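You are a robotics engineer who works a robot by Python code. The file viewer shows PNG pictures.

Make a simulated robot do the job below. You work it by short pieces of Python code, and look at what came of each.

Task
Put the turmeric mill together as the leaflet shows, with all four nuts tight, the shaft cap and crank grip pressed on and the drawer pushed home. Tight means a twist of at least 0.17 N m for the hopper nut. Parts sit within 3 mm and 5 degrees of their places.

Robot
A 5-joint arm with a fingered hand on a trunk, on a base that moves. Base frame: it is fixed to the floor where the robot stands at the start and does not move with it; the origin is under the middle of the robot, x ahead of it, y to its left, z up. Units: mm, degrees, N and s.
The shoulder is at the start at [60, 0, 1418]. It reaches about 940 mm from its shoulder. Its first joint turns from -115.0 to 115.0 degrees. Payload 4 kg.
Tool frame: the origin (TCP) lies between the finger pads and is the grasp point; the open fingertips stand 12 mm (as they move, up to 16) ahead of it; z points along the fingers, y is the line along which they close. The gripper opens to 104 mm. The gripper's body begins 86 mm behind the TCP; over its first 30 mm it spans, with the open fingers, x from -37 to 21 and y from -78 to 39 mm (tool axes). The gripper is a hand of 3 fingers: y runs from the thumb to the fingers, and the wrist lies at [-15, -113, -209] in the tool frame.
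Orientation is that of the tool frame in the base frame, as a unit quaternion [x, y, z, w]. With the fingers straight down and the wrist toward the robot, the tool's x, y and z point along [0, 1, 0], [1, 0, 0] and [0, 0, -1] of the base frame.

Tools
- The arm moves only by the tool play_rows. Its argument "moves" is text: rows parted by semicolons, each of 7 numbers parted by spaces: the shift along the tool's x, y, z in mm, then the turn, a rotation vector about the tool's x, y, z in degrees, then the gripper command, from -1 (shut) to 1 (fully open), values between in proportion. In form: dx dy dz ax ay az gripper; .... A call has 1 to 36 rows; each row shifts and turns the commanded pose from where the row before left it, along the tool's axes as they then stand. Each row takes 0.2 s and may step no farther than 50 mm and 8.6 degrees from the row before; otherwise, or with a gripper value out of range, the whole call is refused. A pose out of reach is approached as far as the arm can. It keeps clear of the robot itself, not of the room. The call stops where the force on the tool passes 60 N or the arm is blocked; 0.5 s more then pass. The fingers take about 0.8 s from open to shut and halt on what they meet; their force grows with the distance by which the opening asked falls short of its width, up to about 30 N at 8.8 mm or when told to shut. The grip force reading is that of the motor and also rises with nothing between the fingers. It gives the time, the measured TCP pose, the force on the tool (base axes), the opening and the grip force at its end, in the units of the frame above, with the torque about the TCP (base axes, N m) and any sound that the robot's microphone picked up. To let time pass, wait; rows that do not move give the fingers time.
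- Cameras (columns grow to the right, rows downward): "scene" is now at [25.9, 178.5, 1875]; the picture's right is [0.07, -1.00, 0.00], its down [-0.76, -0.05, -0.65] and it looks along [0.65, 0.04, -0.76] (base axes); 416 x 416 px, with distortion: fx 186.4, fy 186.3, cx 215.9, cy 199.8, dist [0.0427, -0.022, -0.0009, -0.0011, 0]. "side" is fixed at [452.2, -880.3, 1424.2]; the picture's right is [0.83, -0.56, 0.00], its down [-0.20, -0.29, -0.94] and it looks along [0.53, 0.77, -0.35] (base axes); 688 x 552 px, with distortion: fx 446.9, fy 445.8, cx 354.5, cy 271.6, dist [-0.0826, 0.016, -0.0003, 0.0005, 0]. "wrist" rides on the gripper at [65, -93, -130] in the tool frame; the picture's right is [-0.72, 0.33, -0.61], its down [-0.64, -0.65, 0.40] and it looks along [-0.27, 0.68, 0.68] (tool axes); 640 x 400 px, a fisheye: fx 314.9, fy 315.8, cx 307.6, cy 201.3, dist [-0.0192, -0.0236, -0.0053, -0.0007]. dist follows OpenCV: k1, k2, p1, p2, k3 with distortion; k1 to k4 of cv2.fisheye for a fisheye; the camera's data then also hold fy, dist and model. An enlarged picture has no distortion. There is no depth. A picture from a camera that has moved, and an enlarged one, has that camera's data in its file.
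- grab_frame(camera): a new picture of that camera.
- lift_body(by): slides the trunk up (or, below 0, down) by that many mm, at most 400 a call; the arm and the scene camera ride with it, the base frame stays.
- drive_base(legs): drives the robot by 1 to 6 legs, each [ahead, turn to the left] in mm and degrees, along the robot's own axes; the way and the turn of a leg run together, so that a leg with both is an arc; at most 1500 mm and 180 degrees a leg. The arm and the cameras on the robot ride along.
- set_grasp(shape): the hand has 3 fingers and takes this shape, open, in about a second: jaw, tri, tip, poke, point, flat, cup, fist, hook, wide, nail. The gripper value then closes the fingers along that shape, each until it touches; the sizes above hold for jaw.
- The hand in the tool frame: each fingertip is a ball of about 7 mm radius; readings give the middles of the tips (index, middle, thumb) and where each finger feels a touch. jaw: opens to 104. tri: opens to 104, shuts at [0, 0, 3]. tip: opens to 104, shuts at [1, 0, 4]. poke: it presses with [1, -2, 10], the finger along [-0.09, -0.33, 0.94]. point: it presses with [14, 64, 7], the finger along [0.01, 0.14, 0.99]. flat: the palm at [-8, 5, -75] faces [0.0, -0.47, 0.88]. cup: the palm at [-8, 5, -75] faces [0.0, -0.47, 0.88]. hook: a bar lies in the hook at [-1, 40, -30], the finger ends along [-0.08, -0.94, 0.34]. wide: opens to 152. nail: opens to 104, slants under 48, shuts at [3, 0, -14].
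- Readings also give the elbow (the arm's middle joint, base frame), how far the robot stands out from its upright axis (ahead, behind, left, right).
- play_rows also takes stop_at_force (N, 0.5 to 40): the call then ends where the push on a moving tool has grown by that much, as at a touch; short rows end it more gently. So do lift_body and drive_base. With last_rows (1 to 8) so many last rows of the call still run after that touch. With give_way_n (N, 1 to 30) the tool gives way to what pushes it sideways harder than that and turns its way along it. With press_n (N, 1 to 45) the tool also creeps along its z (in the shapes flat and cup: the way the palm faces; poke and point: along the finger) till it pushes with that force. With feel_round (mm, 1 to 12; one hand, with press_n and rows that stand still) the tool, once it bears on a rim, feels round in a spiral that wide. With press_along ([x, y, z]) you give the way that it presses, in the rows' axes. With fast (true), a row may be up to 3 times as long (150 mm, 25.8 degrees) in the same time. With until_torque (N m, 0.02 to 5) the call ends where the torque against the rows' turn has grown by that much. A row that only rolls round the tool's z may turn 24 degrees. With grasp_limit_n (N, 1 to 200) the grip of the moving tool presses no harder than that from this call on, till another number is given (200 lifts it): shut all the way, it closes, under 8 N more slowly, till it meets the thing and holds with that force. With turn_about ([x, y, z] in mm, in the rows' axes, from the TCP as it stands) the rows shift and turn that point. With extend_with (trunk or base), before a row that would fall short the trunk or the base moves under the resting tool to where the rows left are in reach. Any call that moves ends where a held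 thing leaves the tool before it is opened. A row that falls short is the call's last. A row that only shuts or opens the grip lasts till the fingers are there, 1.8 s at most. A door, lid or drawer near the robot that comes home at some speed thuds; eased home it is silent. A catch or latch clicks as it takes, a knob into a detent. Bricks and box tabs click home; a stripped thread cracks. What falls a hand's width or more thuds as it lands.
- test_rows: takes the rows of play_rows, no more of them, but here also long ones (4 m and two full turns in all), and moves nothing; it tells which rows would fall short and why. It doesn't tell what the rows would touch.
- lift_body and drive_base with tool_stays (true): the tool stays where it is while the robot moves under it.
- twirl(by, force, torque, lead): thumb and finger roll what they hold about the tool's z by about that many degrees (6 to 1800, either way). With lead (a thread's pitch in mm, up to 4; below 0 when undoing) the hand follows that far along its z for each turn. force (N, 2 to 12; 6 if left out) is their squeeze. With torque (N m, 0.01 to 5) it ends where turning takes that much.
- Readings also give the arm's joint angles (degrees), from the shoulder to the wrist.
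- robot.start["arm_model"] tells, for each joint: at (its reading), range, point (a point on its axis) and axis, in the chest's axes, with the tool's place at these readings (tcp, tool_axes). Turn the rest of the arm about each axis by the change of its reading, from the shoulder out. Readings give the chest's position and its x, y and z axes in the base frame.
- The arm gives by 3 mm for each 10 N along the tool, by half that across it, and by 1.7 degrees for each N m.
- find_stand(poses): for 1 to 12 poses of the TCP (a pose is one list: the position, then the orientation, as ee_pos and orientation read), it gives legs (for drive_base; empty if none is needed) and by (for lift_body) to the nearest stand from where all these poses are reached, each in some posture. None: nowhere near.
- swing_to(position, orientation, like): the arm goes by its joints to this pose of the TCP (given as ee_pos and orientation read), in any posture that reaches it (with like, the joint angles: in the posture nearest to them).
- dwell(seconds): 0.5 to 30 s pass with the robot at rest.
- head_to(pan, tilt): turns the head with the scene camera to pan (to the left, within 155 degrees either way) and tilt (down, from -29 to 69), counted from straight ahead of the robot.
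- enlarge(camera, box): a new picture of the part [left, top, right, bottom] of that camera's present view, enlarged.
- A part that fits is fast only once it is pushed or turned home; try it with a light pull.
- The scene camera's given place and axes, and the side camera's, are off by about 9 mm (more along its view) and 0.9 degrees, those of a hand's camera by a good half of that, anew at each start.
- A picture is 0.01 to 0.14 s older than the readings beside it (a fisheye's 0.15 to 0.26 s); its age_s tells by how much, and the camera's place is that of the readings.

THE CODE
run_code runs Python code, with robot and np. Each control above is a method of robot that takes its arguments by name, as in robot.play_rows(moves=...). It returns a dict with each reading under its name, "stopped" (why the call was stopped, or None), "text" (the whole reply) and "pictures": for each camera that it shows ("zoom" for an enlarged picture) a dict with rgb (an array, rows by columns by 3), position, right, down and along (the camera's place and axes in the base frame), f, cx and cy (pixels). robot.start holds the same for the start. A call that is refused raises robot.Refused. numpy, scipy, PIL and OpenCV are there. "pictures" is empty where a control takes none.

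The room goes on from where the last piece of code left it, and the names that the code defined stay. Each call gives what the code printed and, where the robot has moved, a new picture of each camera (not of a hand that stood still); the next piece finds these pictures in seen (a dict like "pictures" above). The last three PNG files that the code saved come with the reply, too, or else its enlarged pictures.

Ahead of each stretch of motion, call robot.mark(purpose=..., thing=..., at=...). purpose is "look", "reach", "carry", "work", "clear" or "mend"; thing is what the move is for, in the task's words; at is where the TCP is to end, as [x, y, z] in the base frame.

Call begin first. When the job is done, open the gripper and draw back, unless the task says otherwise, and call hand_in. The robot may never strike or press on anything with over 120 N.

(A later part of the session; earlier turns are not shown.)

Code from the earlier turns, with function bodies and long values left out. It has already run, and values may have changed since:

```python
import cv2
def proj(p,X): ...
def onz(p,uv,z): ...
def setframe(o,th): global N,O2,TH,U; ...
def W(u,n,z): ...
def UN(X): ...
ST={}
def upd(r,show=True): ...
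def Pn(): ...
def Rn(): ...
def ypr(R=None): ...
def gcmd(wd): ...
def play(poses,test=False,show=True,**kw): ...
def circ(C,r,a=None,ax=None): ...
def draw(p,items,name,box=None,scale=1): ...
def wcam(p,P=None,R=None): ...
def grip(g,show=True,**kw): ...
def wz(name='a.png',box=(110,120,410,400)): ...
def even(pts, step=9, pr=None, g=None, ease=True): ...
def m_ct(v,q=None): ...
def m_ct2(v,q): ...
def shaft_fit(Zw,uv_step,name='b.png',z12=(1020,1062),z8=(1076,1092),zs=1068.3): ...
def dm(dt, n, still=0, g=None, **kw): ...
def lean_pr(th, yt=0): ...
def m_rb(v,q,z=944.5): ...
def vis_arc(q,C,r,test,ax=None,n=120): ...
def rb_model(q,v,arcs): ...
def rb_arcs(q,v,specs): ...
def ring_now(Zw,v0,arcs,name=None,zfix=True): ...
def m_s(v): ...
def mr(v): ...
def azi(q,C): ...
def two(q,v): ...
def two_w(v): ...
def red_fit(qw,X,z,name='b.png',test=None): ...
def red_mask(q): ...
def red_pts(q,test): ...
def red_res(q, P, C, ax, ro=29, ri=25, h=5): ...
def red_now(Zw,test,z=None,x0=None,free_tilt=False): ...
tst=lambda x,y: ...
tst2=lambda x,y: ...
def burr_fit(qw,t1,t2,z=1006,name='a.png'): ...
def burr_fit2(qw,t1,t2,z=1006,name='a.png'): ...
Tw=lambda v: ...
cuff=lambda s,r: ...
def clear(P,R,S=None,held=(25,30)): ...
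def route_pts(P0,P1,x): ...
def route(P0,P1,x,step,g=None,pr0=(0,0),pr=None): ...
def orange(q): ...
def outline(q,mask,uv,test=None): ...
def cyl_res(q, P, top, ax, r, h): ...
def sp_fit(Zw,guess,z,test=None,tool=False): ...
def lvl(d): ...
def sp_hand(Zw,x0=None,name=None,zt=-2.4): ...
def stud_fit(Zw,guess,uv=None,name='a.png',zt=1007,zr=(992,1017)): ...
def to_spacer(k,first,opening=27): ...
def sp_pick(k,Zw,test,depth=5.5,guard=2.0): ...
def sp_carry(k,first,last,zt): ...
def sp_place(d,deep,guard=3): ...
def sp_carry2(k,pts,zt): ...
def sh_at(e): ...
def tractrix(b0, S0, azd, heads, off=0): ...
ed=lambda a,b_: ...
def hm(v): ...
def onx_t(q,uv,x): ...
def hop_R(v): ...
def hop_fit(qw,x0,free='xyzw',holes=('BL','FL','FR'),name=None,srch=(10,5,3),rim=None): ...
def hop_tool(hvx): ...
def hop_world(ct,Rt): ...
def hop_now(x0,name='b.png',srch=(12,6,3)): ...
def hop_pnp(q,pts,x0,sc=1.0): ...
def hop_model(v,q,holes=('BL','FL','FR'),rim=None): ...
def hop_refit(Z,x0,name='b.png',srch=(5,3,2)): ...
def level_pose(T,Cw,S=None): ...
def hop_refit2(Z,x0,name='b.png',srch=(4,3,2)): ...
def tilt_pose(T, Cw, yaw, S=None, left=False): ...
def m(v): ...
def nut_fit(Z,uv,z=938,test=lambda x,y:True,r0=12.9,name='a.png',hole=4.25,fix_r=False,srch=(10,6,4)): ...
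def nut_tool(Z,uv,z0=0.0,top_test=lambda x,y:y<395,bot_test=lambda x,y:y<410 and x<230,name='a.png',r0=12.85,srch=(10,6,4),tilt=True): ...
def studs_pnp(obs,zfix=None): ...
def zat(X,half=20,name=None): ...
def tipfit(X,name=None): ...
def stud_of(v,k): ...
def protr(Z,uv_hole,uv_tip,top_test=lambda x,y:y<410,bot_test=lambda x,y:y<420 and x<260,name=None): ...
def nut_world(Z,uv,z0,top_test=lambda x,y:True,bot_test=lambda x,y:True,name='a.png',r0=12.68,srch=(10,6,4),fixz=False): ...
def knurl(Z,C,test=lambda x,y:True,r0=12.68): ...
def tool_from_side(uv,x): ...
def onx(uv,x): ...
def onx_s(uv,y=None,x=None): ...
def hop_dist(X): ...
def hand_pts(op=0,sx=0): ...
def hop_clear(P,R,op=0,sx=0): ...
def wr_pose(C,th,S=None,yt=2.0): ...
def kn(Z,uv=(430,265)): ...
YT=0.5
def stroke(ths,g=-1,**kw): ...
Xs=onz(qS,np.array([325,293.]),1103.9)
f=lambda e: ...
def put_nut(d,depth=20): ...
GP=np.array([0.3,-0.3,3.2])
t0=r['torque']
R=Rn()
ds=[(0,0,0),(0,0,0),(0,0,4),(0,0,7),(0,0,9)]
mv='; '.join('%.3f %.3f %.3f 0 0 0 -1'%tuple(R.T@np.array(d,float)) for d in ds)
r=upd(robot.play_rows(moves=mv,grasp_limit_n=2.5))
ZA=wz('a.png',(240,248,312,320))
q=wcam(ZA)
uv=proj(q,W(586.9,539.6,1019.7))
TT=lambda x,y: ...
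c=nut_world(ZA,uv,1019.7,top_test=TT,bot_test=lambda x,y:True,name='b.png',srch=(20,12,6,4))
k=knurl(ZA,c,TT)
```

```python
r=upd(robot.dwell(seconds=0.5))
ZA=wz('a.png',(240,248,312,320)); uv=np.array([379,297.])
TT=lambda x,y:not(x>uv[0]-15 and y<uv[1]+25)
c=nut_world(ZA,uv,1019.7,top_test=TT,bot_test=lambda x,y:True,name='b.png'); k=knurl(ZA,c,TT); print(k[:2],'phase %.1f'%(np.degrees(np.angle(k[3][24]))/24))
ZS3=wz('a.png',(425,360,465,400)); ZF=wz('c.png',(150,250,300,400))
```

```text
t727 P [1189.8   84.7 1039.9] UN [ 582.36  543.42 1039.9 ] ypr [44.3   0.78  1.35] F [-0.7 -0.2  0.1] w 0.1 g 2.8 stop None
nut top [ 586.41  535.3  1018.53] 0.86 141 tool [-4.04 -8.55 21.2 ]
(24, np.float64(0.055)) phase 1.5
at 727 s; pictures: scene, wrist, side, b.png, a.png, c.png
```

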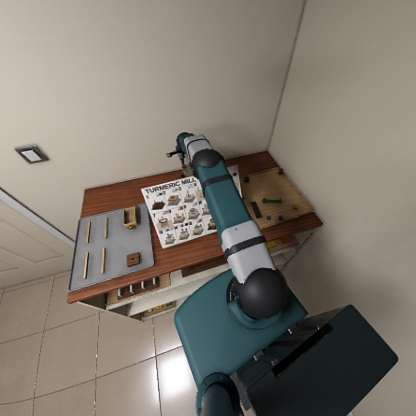

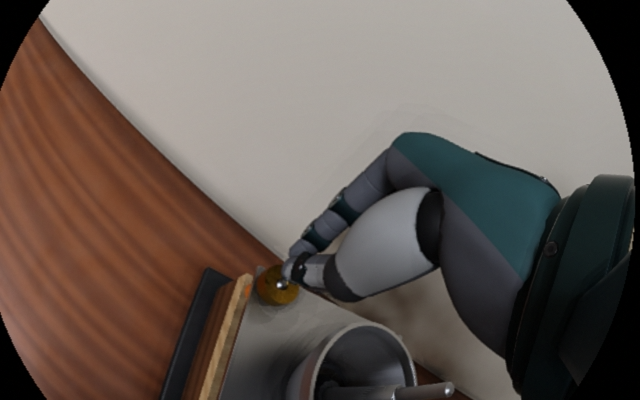

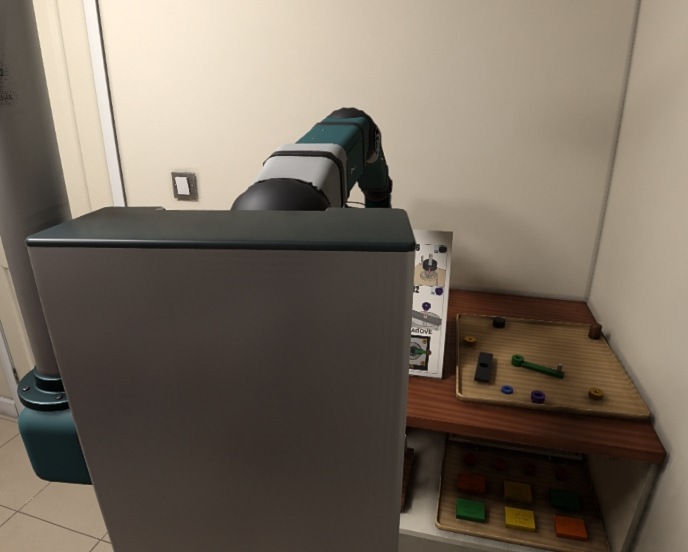

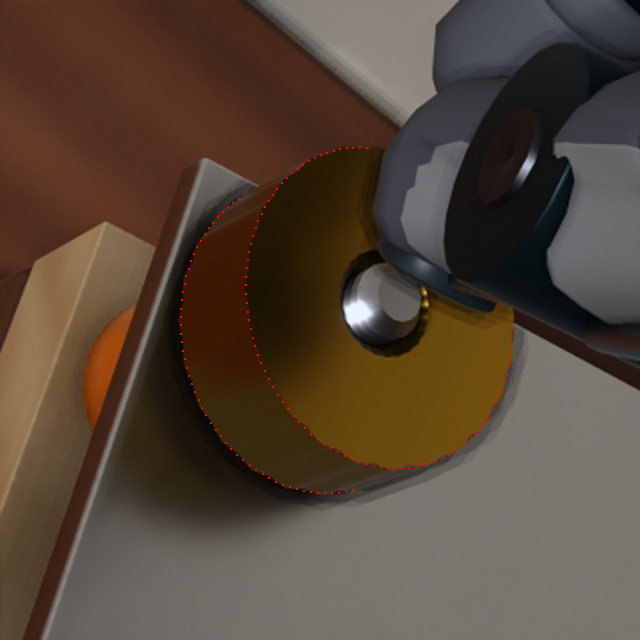

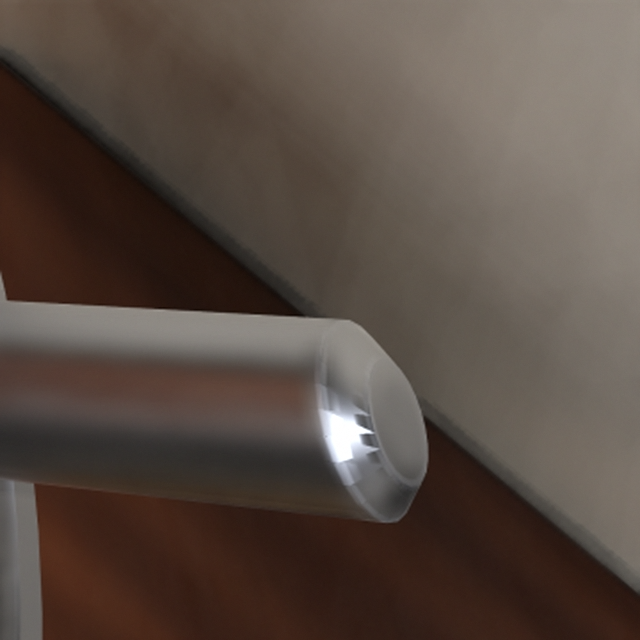

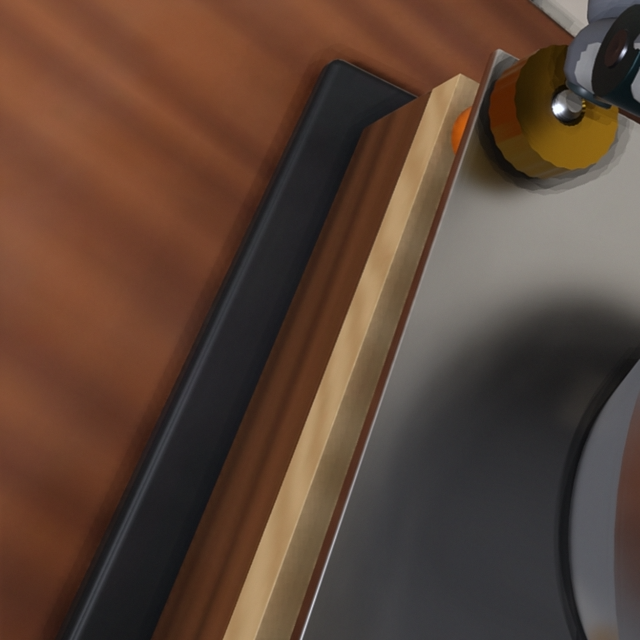

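```python
Xs3=onz(wcam(ZS3),np.array([398,422.]),1103.9-1.0); print('shaft',UN(Xs3),'before',UN(Xs))
E=onz(wcam(ZF),np.array([[461,75],[262,636.]]),986); d=E[0]-E[1]; print(UN(E),'yaw',np.degrees(np.arctan2(-d@U,d@N)))
E=onz(wcam(ZF),np.array([[500,52],[304,636.]]),1006.7); d=E[0]-E[1]; print(UN(E),'yaw',np.degrees(np.arctan2(-d@U,d@N)))
d=c-Xs3; print(np.hypot(d[0],d[1]),np.degrees(np.arctan2(d@N,d@U))-135)
```

```text
shaft [ 654.02  488.62 1102.9 ] before [ 654.54  491.39 1103.9 ]
[[572.81 543.72 986.  ]
 [592.94 444.38 986.  ]] yaw 11.455705131870445
[[ 571.78  542.23 1006.7 ]
 [ 590.8   445.94 1006.7 ]] yaw 11.177762399179423
82.1557740382478 10.380973758738577
at 727 s; pictures: none, as the robot has not moved
```

```python
MC=W(654.0,488.9,1006.7); MY=11.0
CG=np.r_[c[:2],1019.3-3.9]; GP=np.array([0.0,-0.3,3.2]); go=gcmd(34)
ps=[(*wr_pose(CG+[0,0,h],t,yt=YT),go) for h,t in ((20,0),(20,-2),(19,-4),(15,-6),(10,-7),(5,-7),(1.5,-7),(0,-7),(0,-7),(0,-7),(0,-7))]
print([hop_clear(p[0],p[1],4)[0] for p in ps])
r=play(ps,stop_at_force=3); print(r['fingertips'],r.get('mean force'))
TT=lambda x,y:y<415 and not(400<x<520 and y<160)
ZA=wz('a.png',(250,225,330,305))
uv=proj(wcam(ZA),CG+[0,0,3.9]); c=kn(ZA,uv); print((Rn().T@(c-[0,0,3.8]-Pn())).round(2))
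```

```text
[10.8, 10.0, 9.2, 8.4, 7.9, 7.9, 7.8, 7.8, 7.8, 7.8, 7.8]
t730 P [1186.3   77.  1019.6] UN [ 585.87  535.72 1019.6 ] ypr [ 44.67   1.07 -11.52] F [-0.4  0.4  0.3] w 32.6 g 0.0 stop None
[[0.9, 23.6, 3.6], [-8.6, -4.3, -47.2], [0.0, -25.0, 3.4]] [-0.15, -0.19, 0.46]
nut top [ 586.35  534.93 1019.86] 0.84 112 tool [-0.32 -0.88 -0.23]
knurl (24, np.float64(0.061)) phase 1.5
[ 0.15 -0.91  3.54]
at 730 s; pictures: scene, wrist, side, a.png
```

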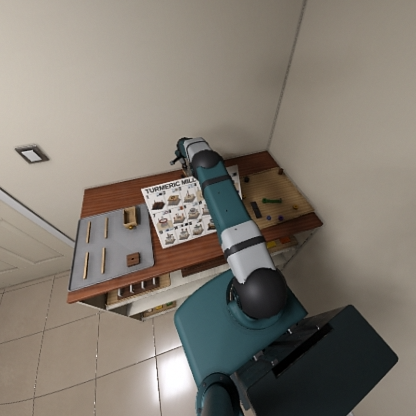

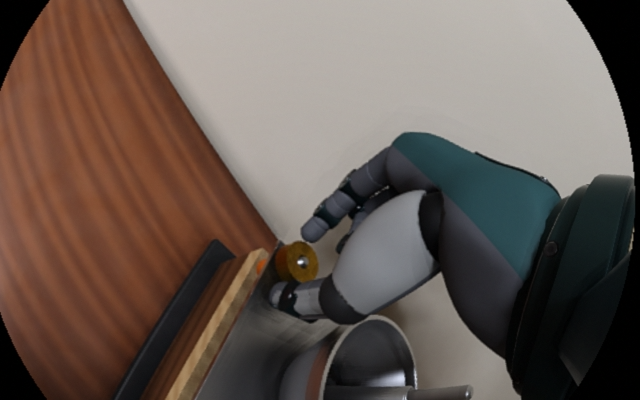

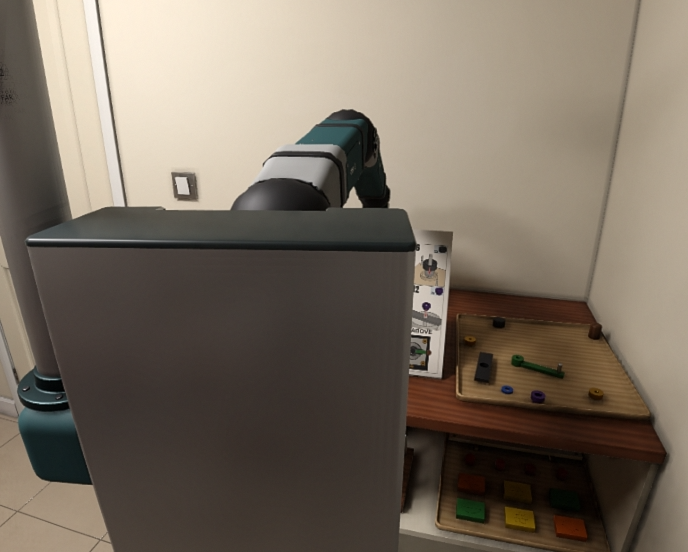

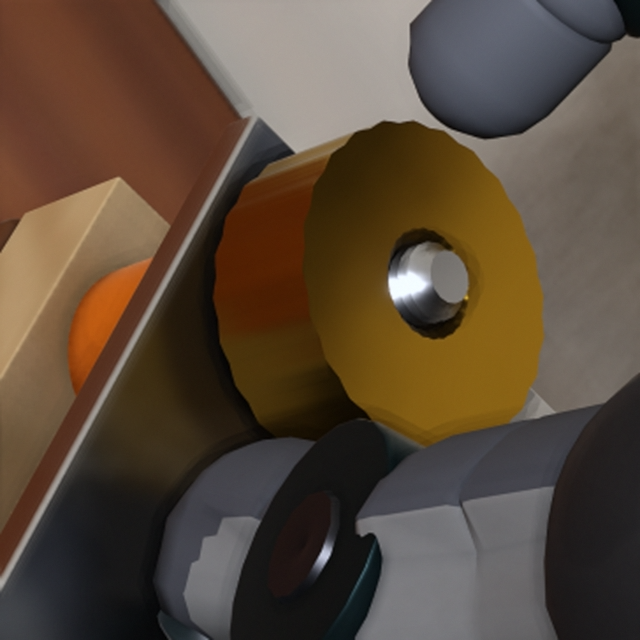

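```python
robot.mark(purpose='work',thing='brass nut',at=[float(a) for a in Pn()])
r=upd(robot.play_rows(moves='0 -0.3 0.5 0 0 0 %.3f; 0 0 0 0 0 0 -1; 0 0 0 0 0 0 -1'%ST['g'],grasp_limit_n=7)); ST['g']=-1
print(r['fingertips'],r.get('touch'),r['torque'],r.get('mean force'))
def pinch_ok(r):
    t=r.get('touch'); 
    return t is not None and t[0] is not None and t[2] is not None and np.linalg.norm(r['wrist_force'])<4
print(pinch_ok(r))
ZA=wz('a.png',(250,225,330,305))
```

```text
t731 P [1185.2   77.3 1019.1] UN [ 584.92  535.09 1019.1 ] ypr [ 44.88   1.12 -11.27] F [-1.2 -1.  -0.4] w 15.7 g 6.8 stop None
[[-0.7, 15.4, 3.6], [-8.8, -4.4, -53.9], [-1.0, -15.2, 3.0]] [[0.3, 12.8, 3.7], None, [-0.4, -13.2, 2.9]] [0.01, 0.02, -0.01] [-0.48, -1.03, 0.15]
True
at 731 s; pictures: scene, wrist, side, a.png
```

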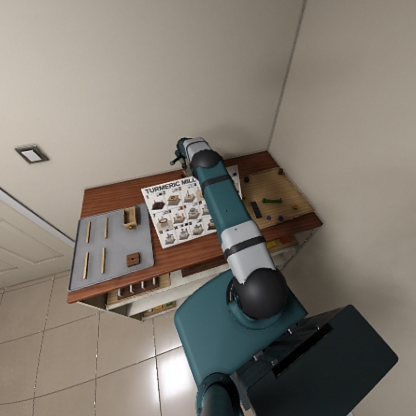

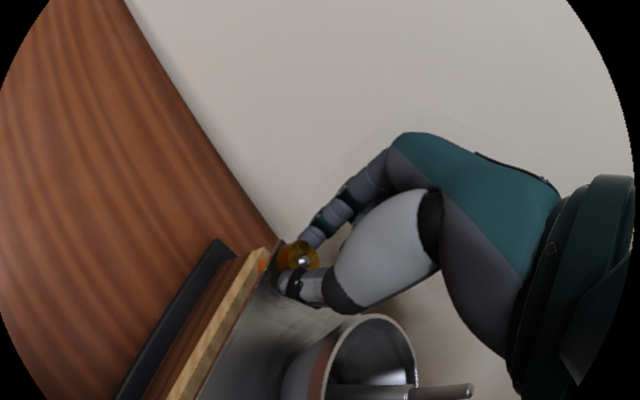

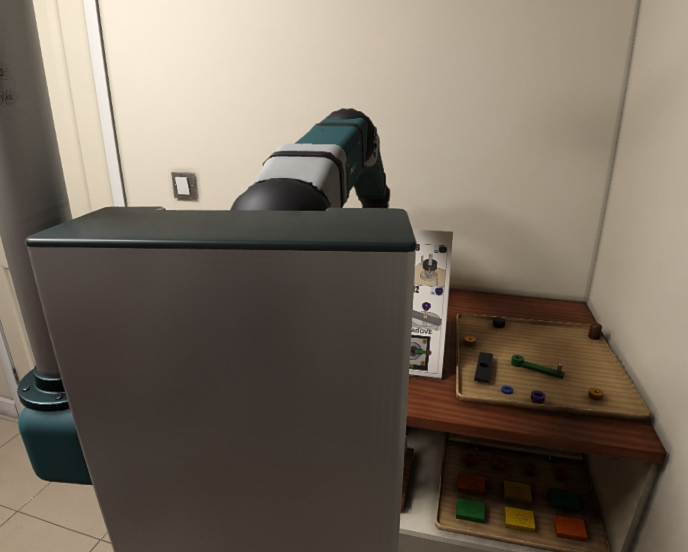

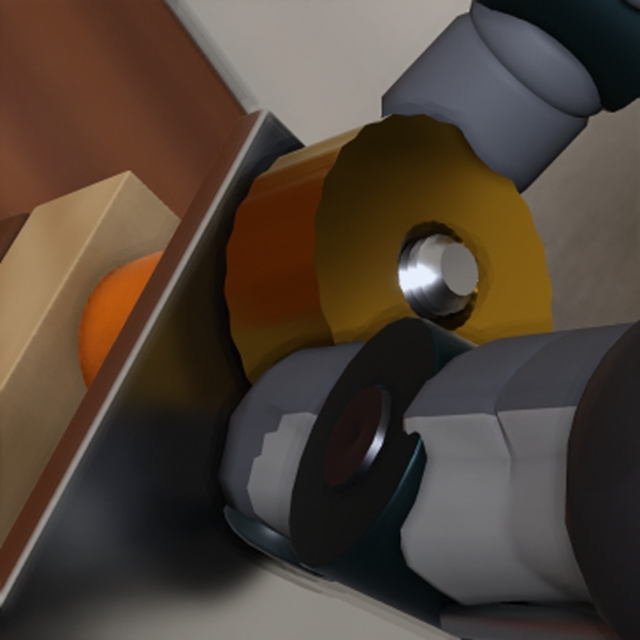

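```python
GP=np.array([-0.2,-0.3,3.3]); CG=Pn()+Rn()@GP
r=stroke([-7,-6,-4,-2,0,2,4,6,8,10,12,14],until_torque=0.21,grasp_limit_n=22,stop_at_force=11); print(r['stopped'])
ZA=wz('a.png',(250,225,330,305))
TT=lambda x,y:y<330 and not(x>400 and y<195)
c=kn(ZA,proj(wcam(ZA),CG+[0,0,3.9]))
```

```text
t734 P [1188.4   72.2 1018.8] UN [ 590.87  534.15 1018.8 ] ypr [43.14  2.54 22.03] F [ 4.1 -8.6 -0.2] w 14.0 g 22.2 stop None
torque [-0.02, 0.01, 0.13] mean F None tips [[0.9, 12.3, 2.5], [-8.5, -2.2, -58.5], [-5.7, -12.0, 2.5]] touch [[0.9, 11.4, 3.4], None, [-4.4, -10.7, 2.1]] None lean 13.8
None
nut top [ 586.03  537.19 1016.95] 0.89 23 tool [4.87 1.64 3.12]
knurl (13, np.float64(0.086)) phase -0.7
at 734 s; pictures: scene, wrist, side, a.png
```

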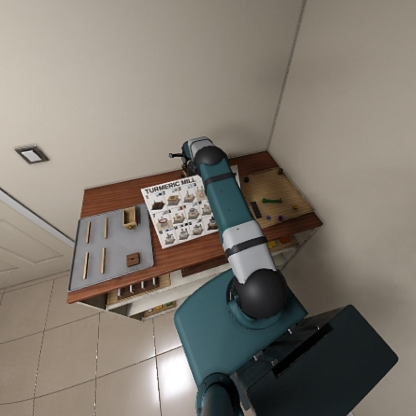

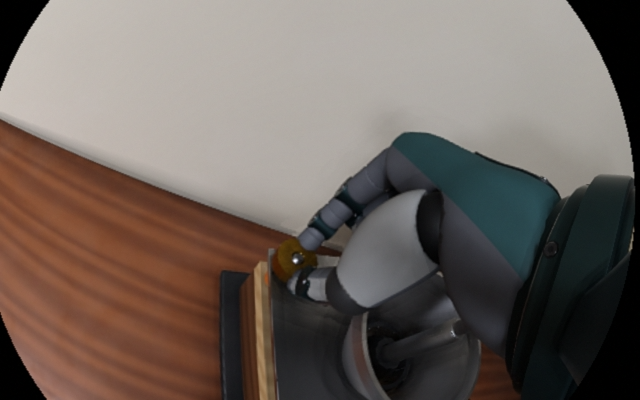

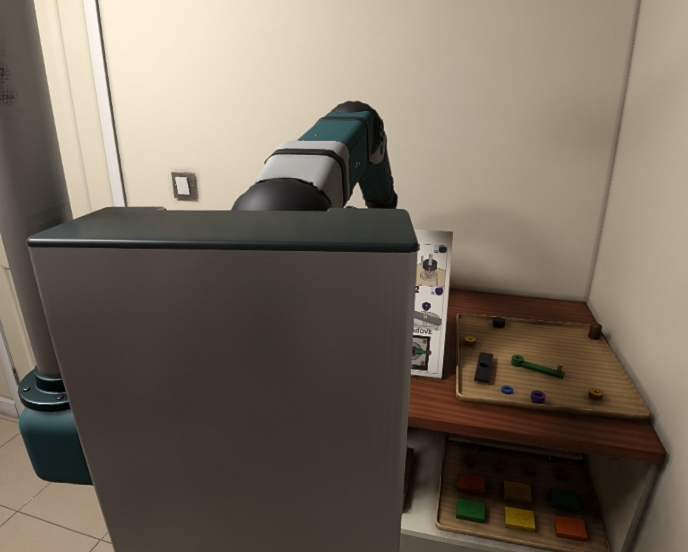

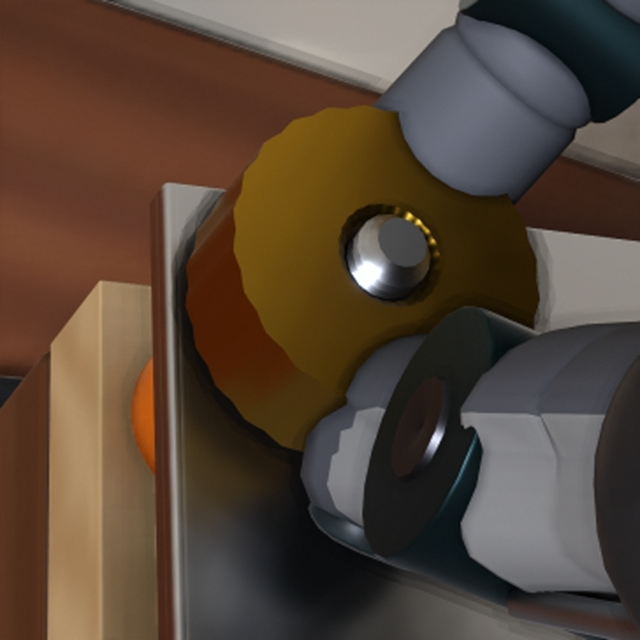

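```python
r=grip(gcmd(34)); ZAs=ZA
r=upd(robot.dwell(seconds=0.5))
TT=lambda x,y:y<300 and not(x>375 and y<205)
c=nut_world(ZAs,(390,252),1019,top_test=TT,bot_test=lambda x,y:y<420 and x<300,name='b.png'); k=knurl(ZAs,c,TT); print(k[:2],'phase %.1f'%(np.degrees(np.angle(k[3][24]))/24))
ZA=wz('a.png',(250,225,330,305))
```

```text
t736 P [1187.7   74.6 1018.2] UN [ 588.6  535.2 1018.2] ypr [43.14  2.54 22.03] F [ 0.2  0.5 -0.3] w 33.5 g 0.0 stop None
tips [[0.7, 23.6, 5.8], [-8.2, -4.2, -46.7], [-0.4, -25.6, 3.2]] touch None
t737 P [1185.5   74.4 1017.9] UN [ 587.31  533.41 1017.9 ] ypr [43.14  2.54 22.03] F [0.2 0.4 1.5] w 32.9 g 0.0 stop None
nut top [ 587.54  534.38 1019.21] 0.82 77 tool [ 3.27 -0.66  0.38]
(24, np.float64(0.058)) phase 0.9
at 737 s; pictures: scene, wrist, side, b.png, a.png
```

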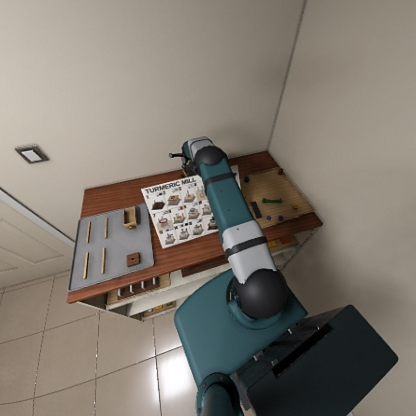

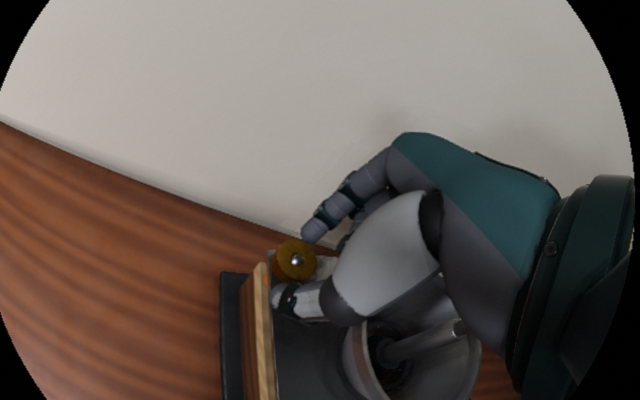

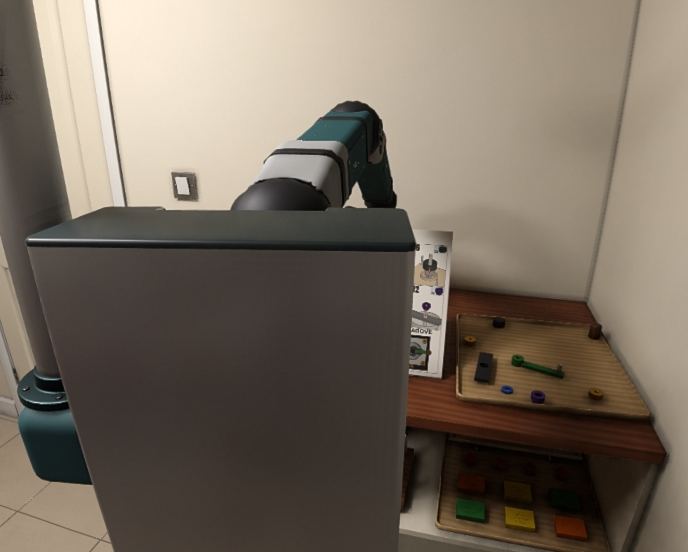

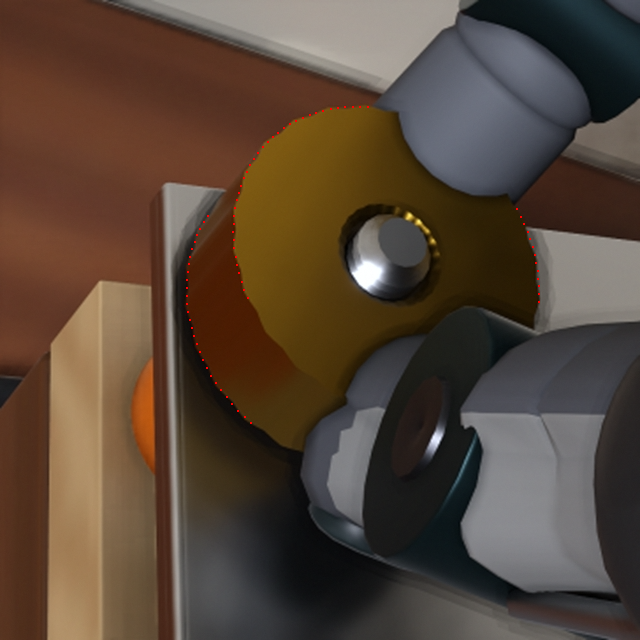

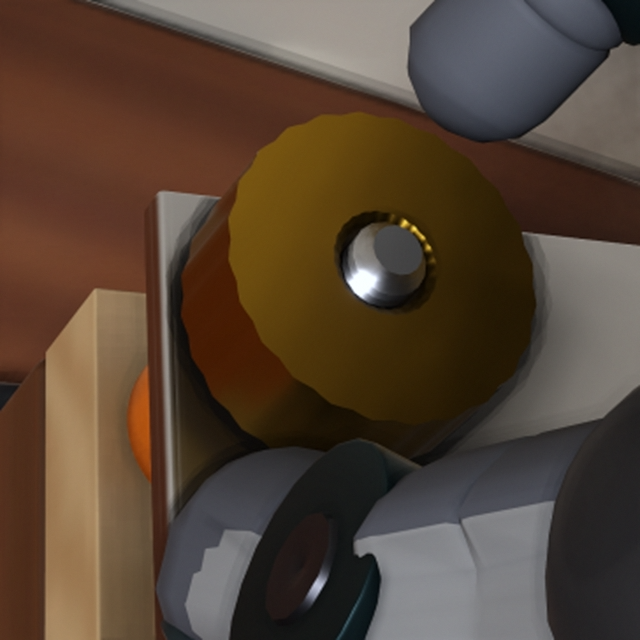

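```python
TT=lambda x,y:y<415
c=nut_world(ZA,(385,262),1019,top_test=TT,bot_test=lambda x,y:y<440 and x<260,name=None); k=knurl(ZA,c,TT); print(k[:2],'phase %.1f'%(np.degrees(np.angle(k[3][24]))/24))
GP=np.array([0.0,-0.3,3.5]); CG=np.r_[c[:2],c[2]-3.6]; YT=0; go=gcmd(33)
r=stroke([12.5,10,7,4,1.5,0,0,0,0],g=go)
TT=lambda x,y:y<415 and not(400<x<520 and y<160)
ZA=wz('a.png',(250,225,330,305)); c=kn(ZA,proj(wcam(ZA),CG+[0,0,3.6])); print((Rn().T@(c-[0,0,3.8]-Pn())).round(2))
```

```text
nut top [ 583.79  533.05 1018.1 ] 0.96 132 tool [ 3.26 -1.28  0.59]
(24, np.float64(0.055)) phase 1.6
t739 P [1184.1   78.3 1019.3] UN [ 583.45  534.92 1019.3 ] ypr [44.47  0.21  0.15] F [-0.5  0.3 -0.6] w 32.9 g 0.1 stop None
torque [0.01, -0.02, -0.02] mean F [-0.17, -0.12, 0.43] tips [[0.7, 23.6, 5.8], [-8.2, -4.2, -46.7], [-0.8, -24.8, 3.3]] touch None None lean 0.1
nut top [ 581.51  528.44 1023.63] 0.8 25 tool [ 2.32 -6.34 -4.35]
knurl (17, np.float64(0.103)) phase 3.1
[ 2.31 -6.35 -0.55]
at 739 s; pictures: scene, wrist, side, a.png
```

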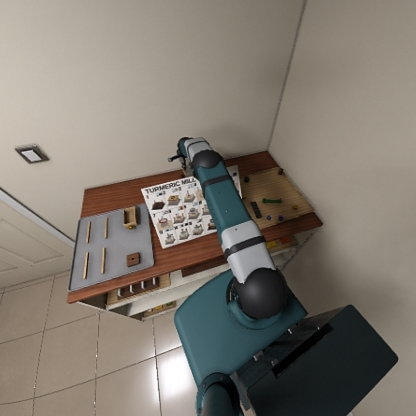

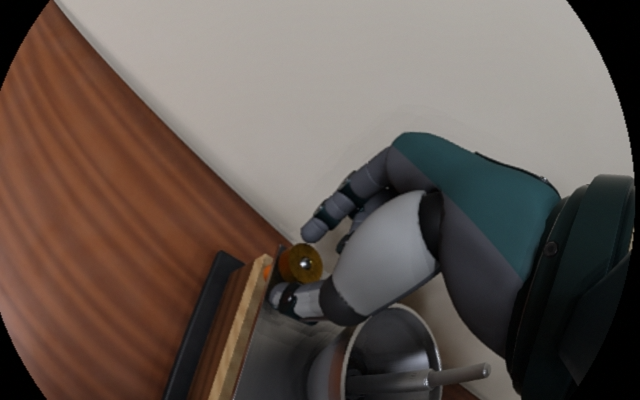

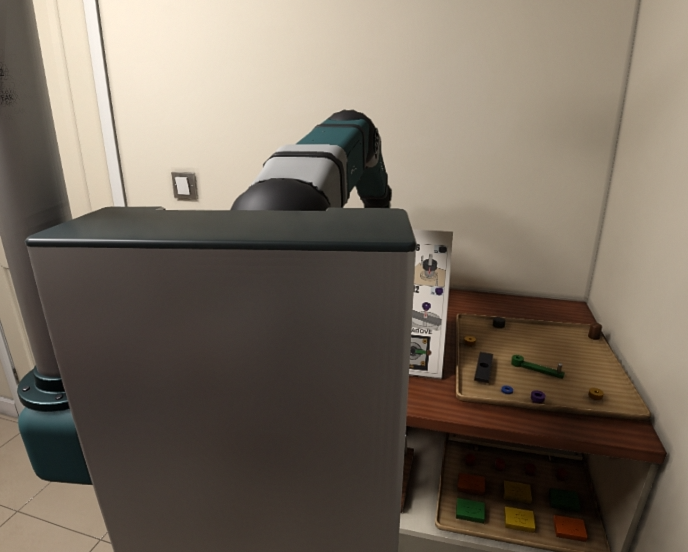

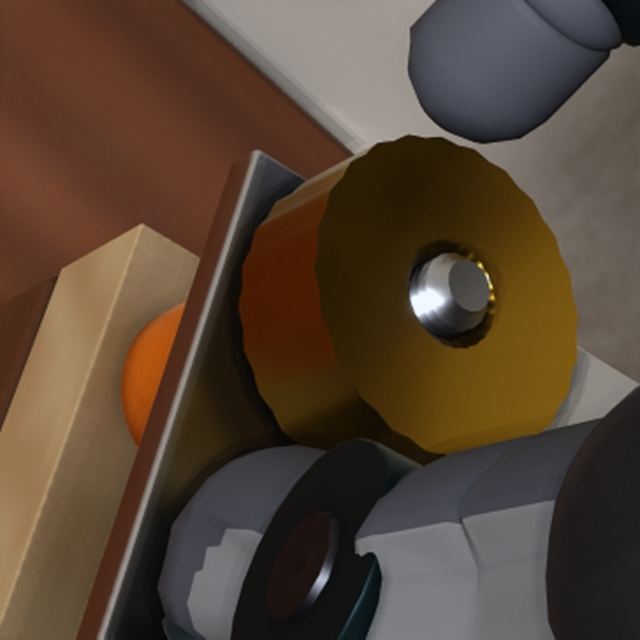

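```python
TT=lambda x,y:y<425 and not(400<x<530 and y<160)
c=kn(ZA,(456,294)); t=Rn().T@(c-[0,0,3.8]-Pn()); print(t.round(2))
```

```text
nut top [ 586.08  535.   1019.23] 0.91 105 tool [-2.64 -0.07  0.06]
knurl (24, np.float64(0.062)) phase 1.7
[-2.64 -0.08  3.86]
at 739 s; pictures: none, as the robot has not moved
```

```python
r=dm((-2.2,0,0.2),1,still=2)
r=upd(robot.twirl(by=200,force=12,lead=1.0)); print(r['text'][-140:],r['fingertips'],r.get('heard'),r['torque'])
TT=lambda x,y:y<415 and not(350<x<520 and y<165)
ZA=wz('a.png',(250,225,330,305))
def seed(Z):
    # centre of the nut's top face by a coarse search on its outline
    q=wcam(Z,*Z['T']); g=cv2.GaussianBlur(np.asarray(Z['rgb']).astype(np.float32),(0,0),2.5); m=np.sqrt((cv2.Sobel(g,cv2.CV_32F,1,0)**2+cv2.Sobel(g,cv2.CV_32F,0,1)**2).sum(2)); m=np.sqrt(m)
    C0=Z['T'][0]+Z['T'][1]@np.array([0,0,0.]); a0=azi(q,C0); L=np.vstack([circ(C0,12.68,np.linspace(0,360,60)),circ(C0-[0,0,10],12.68,a0+np.linspace(-70,20,16)),circ(C0,4.15,np.linspace(0,360,20))]); uv=proj(q,L); best=None
    for dx in range(-70,71,3):
        for dy in range(-70,71,3):
            p=np.clip((uv+[dx,dy]).round().astype(int),0,639); s=m[p[:,1],p[:,0]].sum()
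            if best is None or s>best[0]: best=(s,dx,dy)
    return proj(q,C0)+best[1:]
s_=seed(ZA); print(s_); c=kn(ZA,s_)
```

```text
t739 P [1185.6   77.5 1018.8] UN [ 585.03  535.52 1018.8 ] ypr [44.18  0.26 -0.03] F [-0.5  0.2 -0.1] w 32.9 g 0.0 stop None
tips [[0.7, 23.6, 5.8], [-8.2, -4.2, -46.7], [-0.8, -24.8, 3.3]] touch None None
t754 P [1185.9   77.3 1018.4] UN [ 585.38  535.62 1018.4 ] ypr [44.18  0.26 -0.03] F [1.3 1.3 0.6] w 20.2 g 11.8 stop the wrist has no room to roll
2, 0.6011, 0.0], [0.0002, 0.0002, 1.0]]
head pan, tilt: [-30.0, 52.0]
fingers rolled: 96.0
strokes: 3
stopped: the wrist has no room to roll [[0.1, 15.9, 4.2], [-9.0, -3.1, -59.2], [-1.1, -18.6, 1.7]] None [0.03, -0.02, 0.03]
[428.63 274.42]
nut top [ 585.43  535.07 1018.98] 0.9 93 tool [-0.02 -0.55 -0.58]
knurl (24, np.float64(0.056)) phase 0.4
at 754 s; pictures: scene, wrist, side, a.png
```

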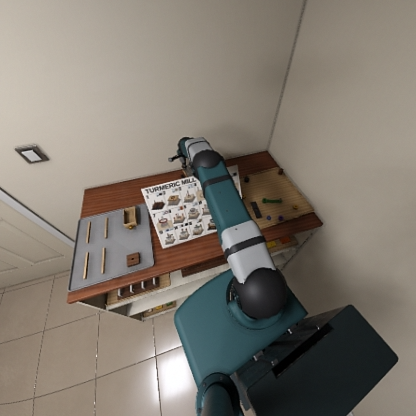

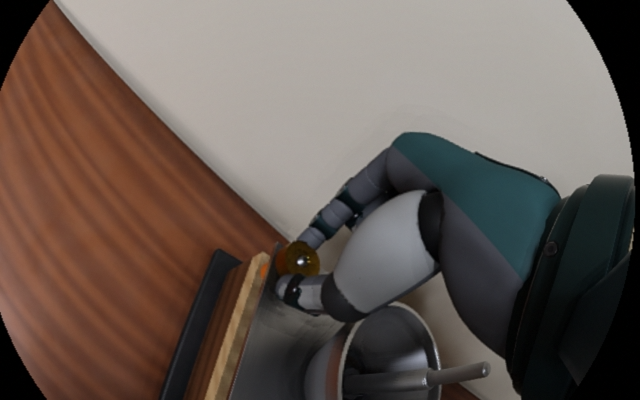

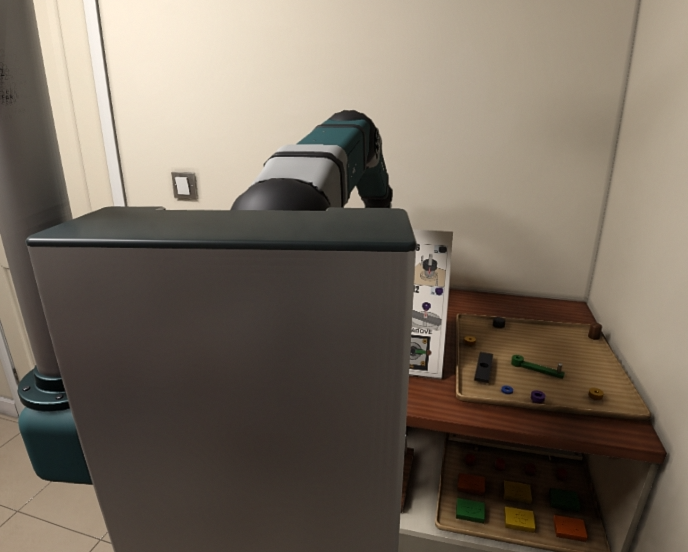

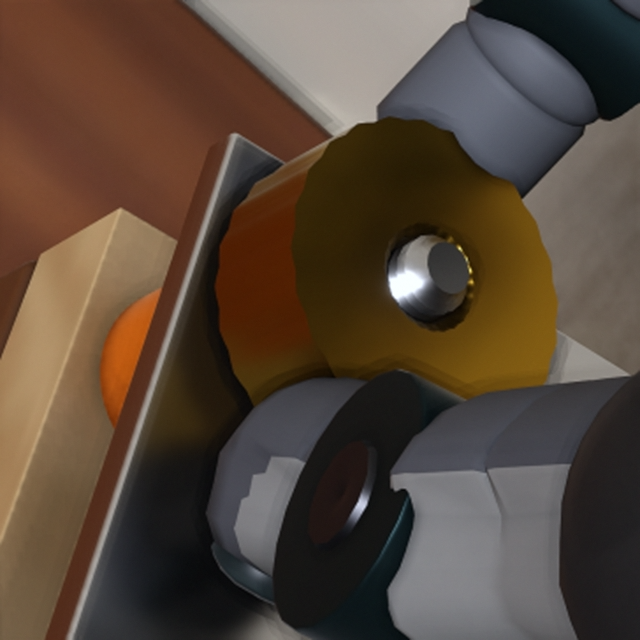

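```python
r=upd(robot.twirl(by=70,force=12,torque=0.2,lead=1.0)); print(r['text'][-160:],r['fingertips'],r.get('heard'),r['torque'])
ZA=wz('a.png',(250,225,330,305)); s_=seed(ZA); print(s_); c=kn(ZA,s_)
```

```text
t789 P [1172.9   90.1 1017.6] UN [ 567.19  534.22 1017.6 ] ypr [46.1  -0.56 -6.37] F [-0.3 -0.9  0.4] w 38.3 g 0.1 stop it turns too hard, or the strokes slip, at about 0.02 N m
, -0.0001], [0.0, 0.0002, 1.0]]
head pan, tilt: [-30.0, 52.0]
fingers rolled: 44.0
strokes: 2
stopped: it turns too hard, or the strokes slip, at about 0.02 N m [[0.0, 26.8, 3.7], [-9.1, -2.8, -47.2], [0.3, -28.2, 3.2]] None [0.01, 0.01, 0.0]
[422.63 307.42]
nut top [ 574.5   533.13 1012.79] 0.84 18 tool [-6.67 -2.3   5.29]
knurl (15, np.float64(0.162)) phase 1.2
at 789 s; pictures: scene, wrist, side, a.png
```

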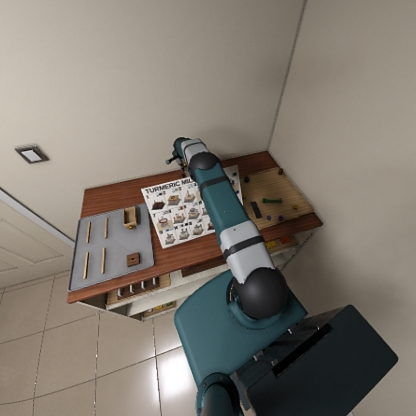

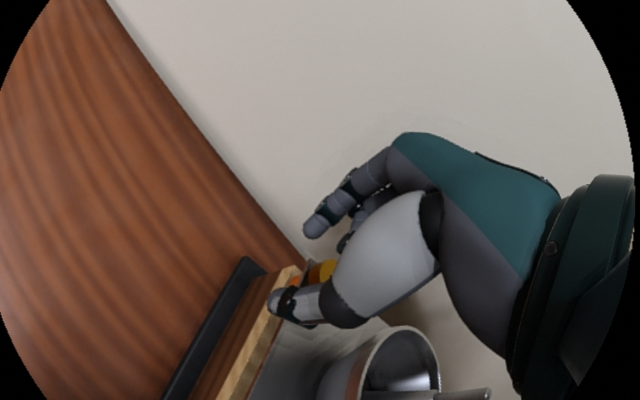

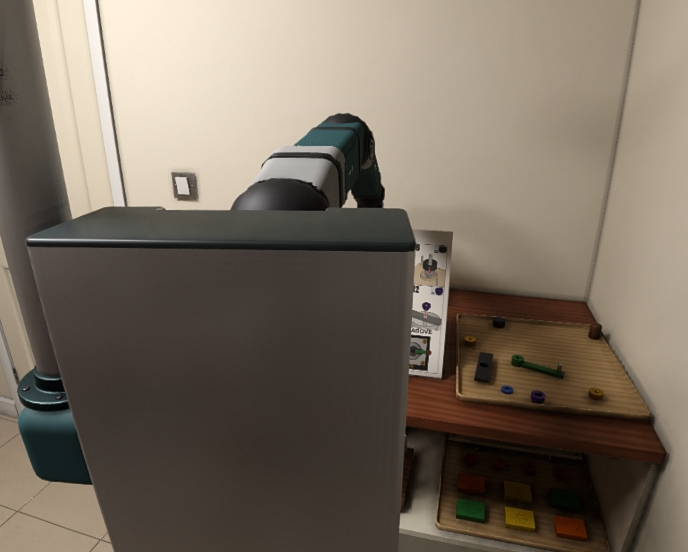

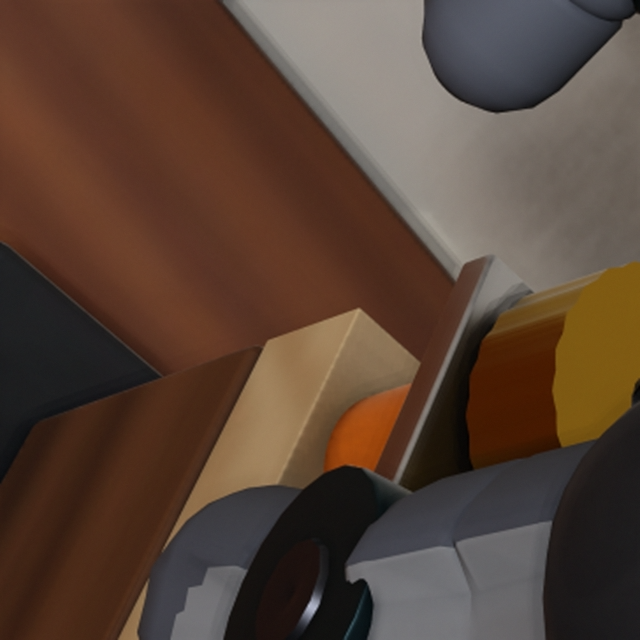

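```python
ZA=wz('a.png',(280,230,360,310)); q=wcam(ZA)
C=W(585.8,535.1,1019.2)
draw(q,[circ(C,12.68),circ(C-[0,0,10],12.68)],'a.png')
ZF=wz('b.png',(150,230,320,400))
ZS3=wz('c.png',(455,360,495,400))
```

```text
at 789 s; pictures: a.png, b.png, c.png
```

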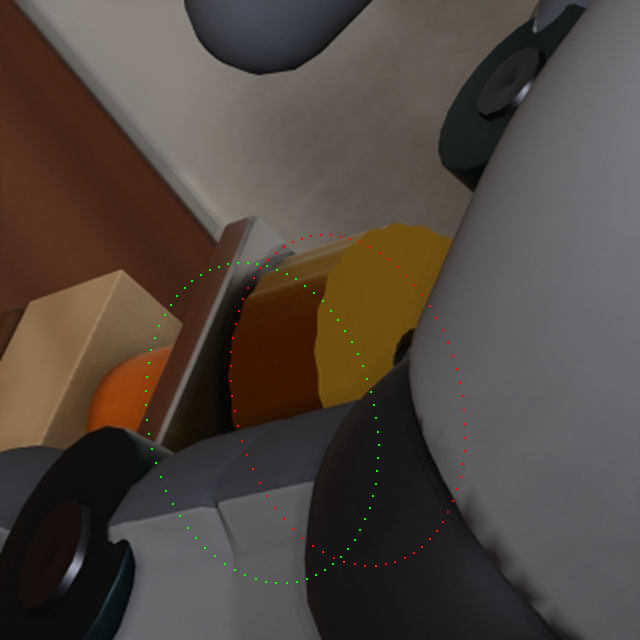

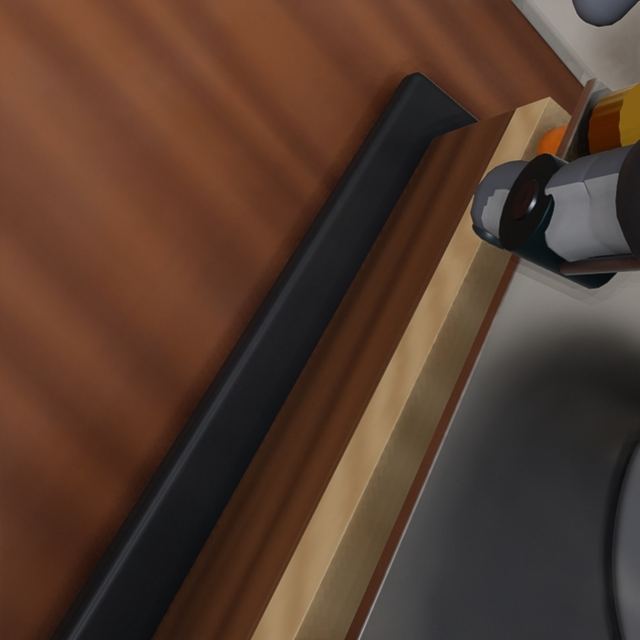

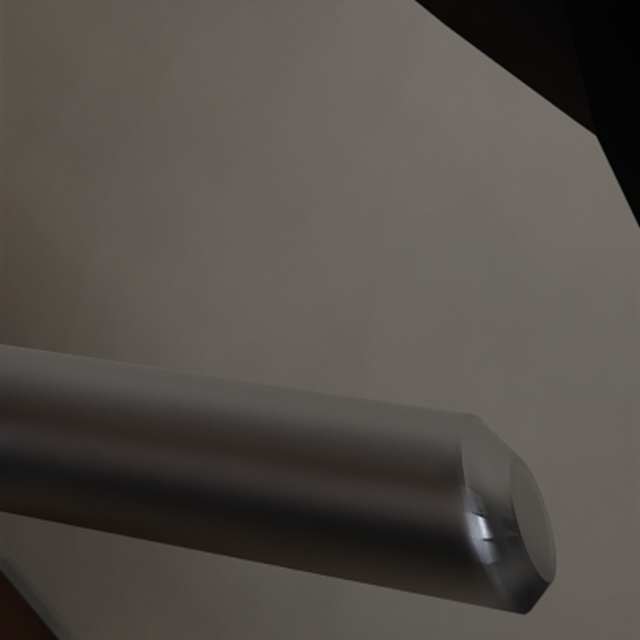

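```python
c=nut_world(ZA,(428,378),1019.2,top_test=lambda x,y:y<390 and x<440 and not(x>380 and y>300),bot_test=lambda x,y:y<410 and x<270,name='a.png',srch=(25,15,8,4),fixz=True)
Xs3=onz(wcam(ZS3),np.array([533,518.]),1102.9); print('shaft',UN(Xs3))
E=onz(wcam(ZF),np.array([[550,97],[296,636.]]),986); d=E[0]-E[1]; print(UN(E),'yaw',np.degrees(np.arctan2(-d@U,d@N)))
E=onz(wcam(ZF),np.array([[595,80],[361,636.]]),1006.7); d=E[0]-E[1]; print(UN(E),'yaw',np.degrees(np.arctan2(-d@U,d@N)))
```

```text
nut top [ 591.27  542.42 1019.2 ] 0.86 58 tool [-25.2    3.82   0.01]
shaft [ 658.44  493.85 1102.9 ]
[[577.9  551.78 986.  ]
 [595.61 440.35 986.  ]] yaw 9.029887562915258
[[ 576.08  549.07 1006.7 ]
 [ 593.96  443.17 1006.7 ]] yaw 9.582190854257744
at 789 s; pictures: a.png
```

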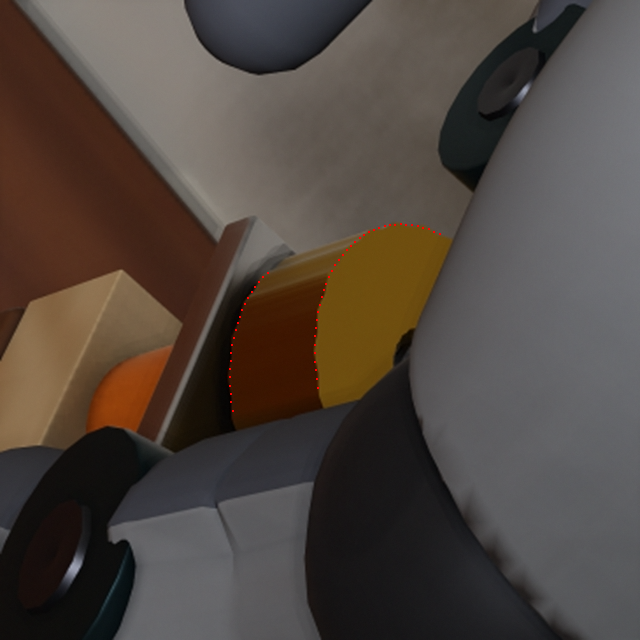

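```python
MC=W(658.0,494.3,1006.7); MY=9.3
robot.mark(purpose='mend',thing='brass nut',at=[float(a) for a in c])
YT=0.5; GP=np.array([-0.5,-0.3,3.3]); CG=np.r_[c[:2],1019.2-3.8]
P,R=wr_pose(CG,-7,yt=YT); print(hop_clear(P,R,5))
ps=even([P-U*10+[0,0,.5],P],step=6,pr=[(0.6,-9),ypr(R)[1:]],g=[gcmd(39),gcmd(38),gcmd(34)]); ps+=[ps[-1]]*4
r=play(ps,stop_at_force=3); print(r['fingertips'],r.get('mean force'))
TT=lambda x,y:y<415 and not(400<x<520 and y<160)
ZA=wz('a.png',(250,225,330,305)); s_=seed(ZA); print(s_); c=kn(ZA,s_); t=Rn().T@(c-[0,0,3.8]-Pn()); print(t.round(2))
```

```text
(7.7, 'thumb')
t792 P [1193.9   78.4 1019.7] UN [ 589.81  542.37 1019.7 ] ypr [ 44.29   1.5  -11.58] F [-0.8  0.2  0.1] w 32.0 g 0.0 stop None
[[0.3, 25.2, 3.9], [-9.0, -3.9, -46.8], [-0.2, -25.0, 2.8]] [0.06, -0.35, -0.08]
[434.63 286.42]
nut top [ 590.89  541.83 1020.22] 0.79 109 tool [-0.99 -0.75 -0.41]
knurl (24, np.float64(0.06)) phase 5.6
[-0.52 -0.81  3.36]
at 793 s; pictures: scene, wrist, side, a.png
```

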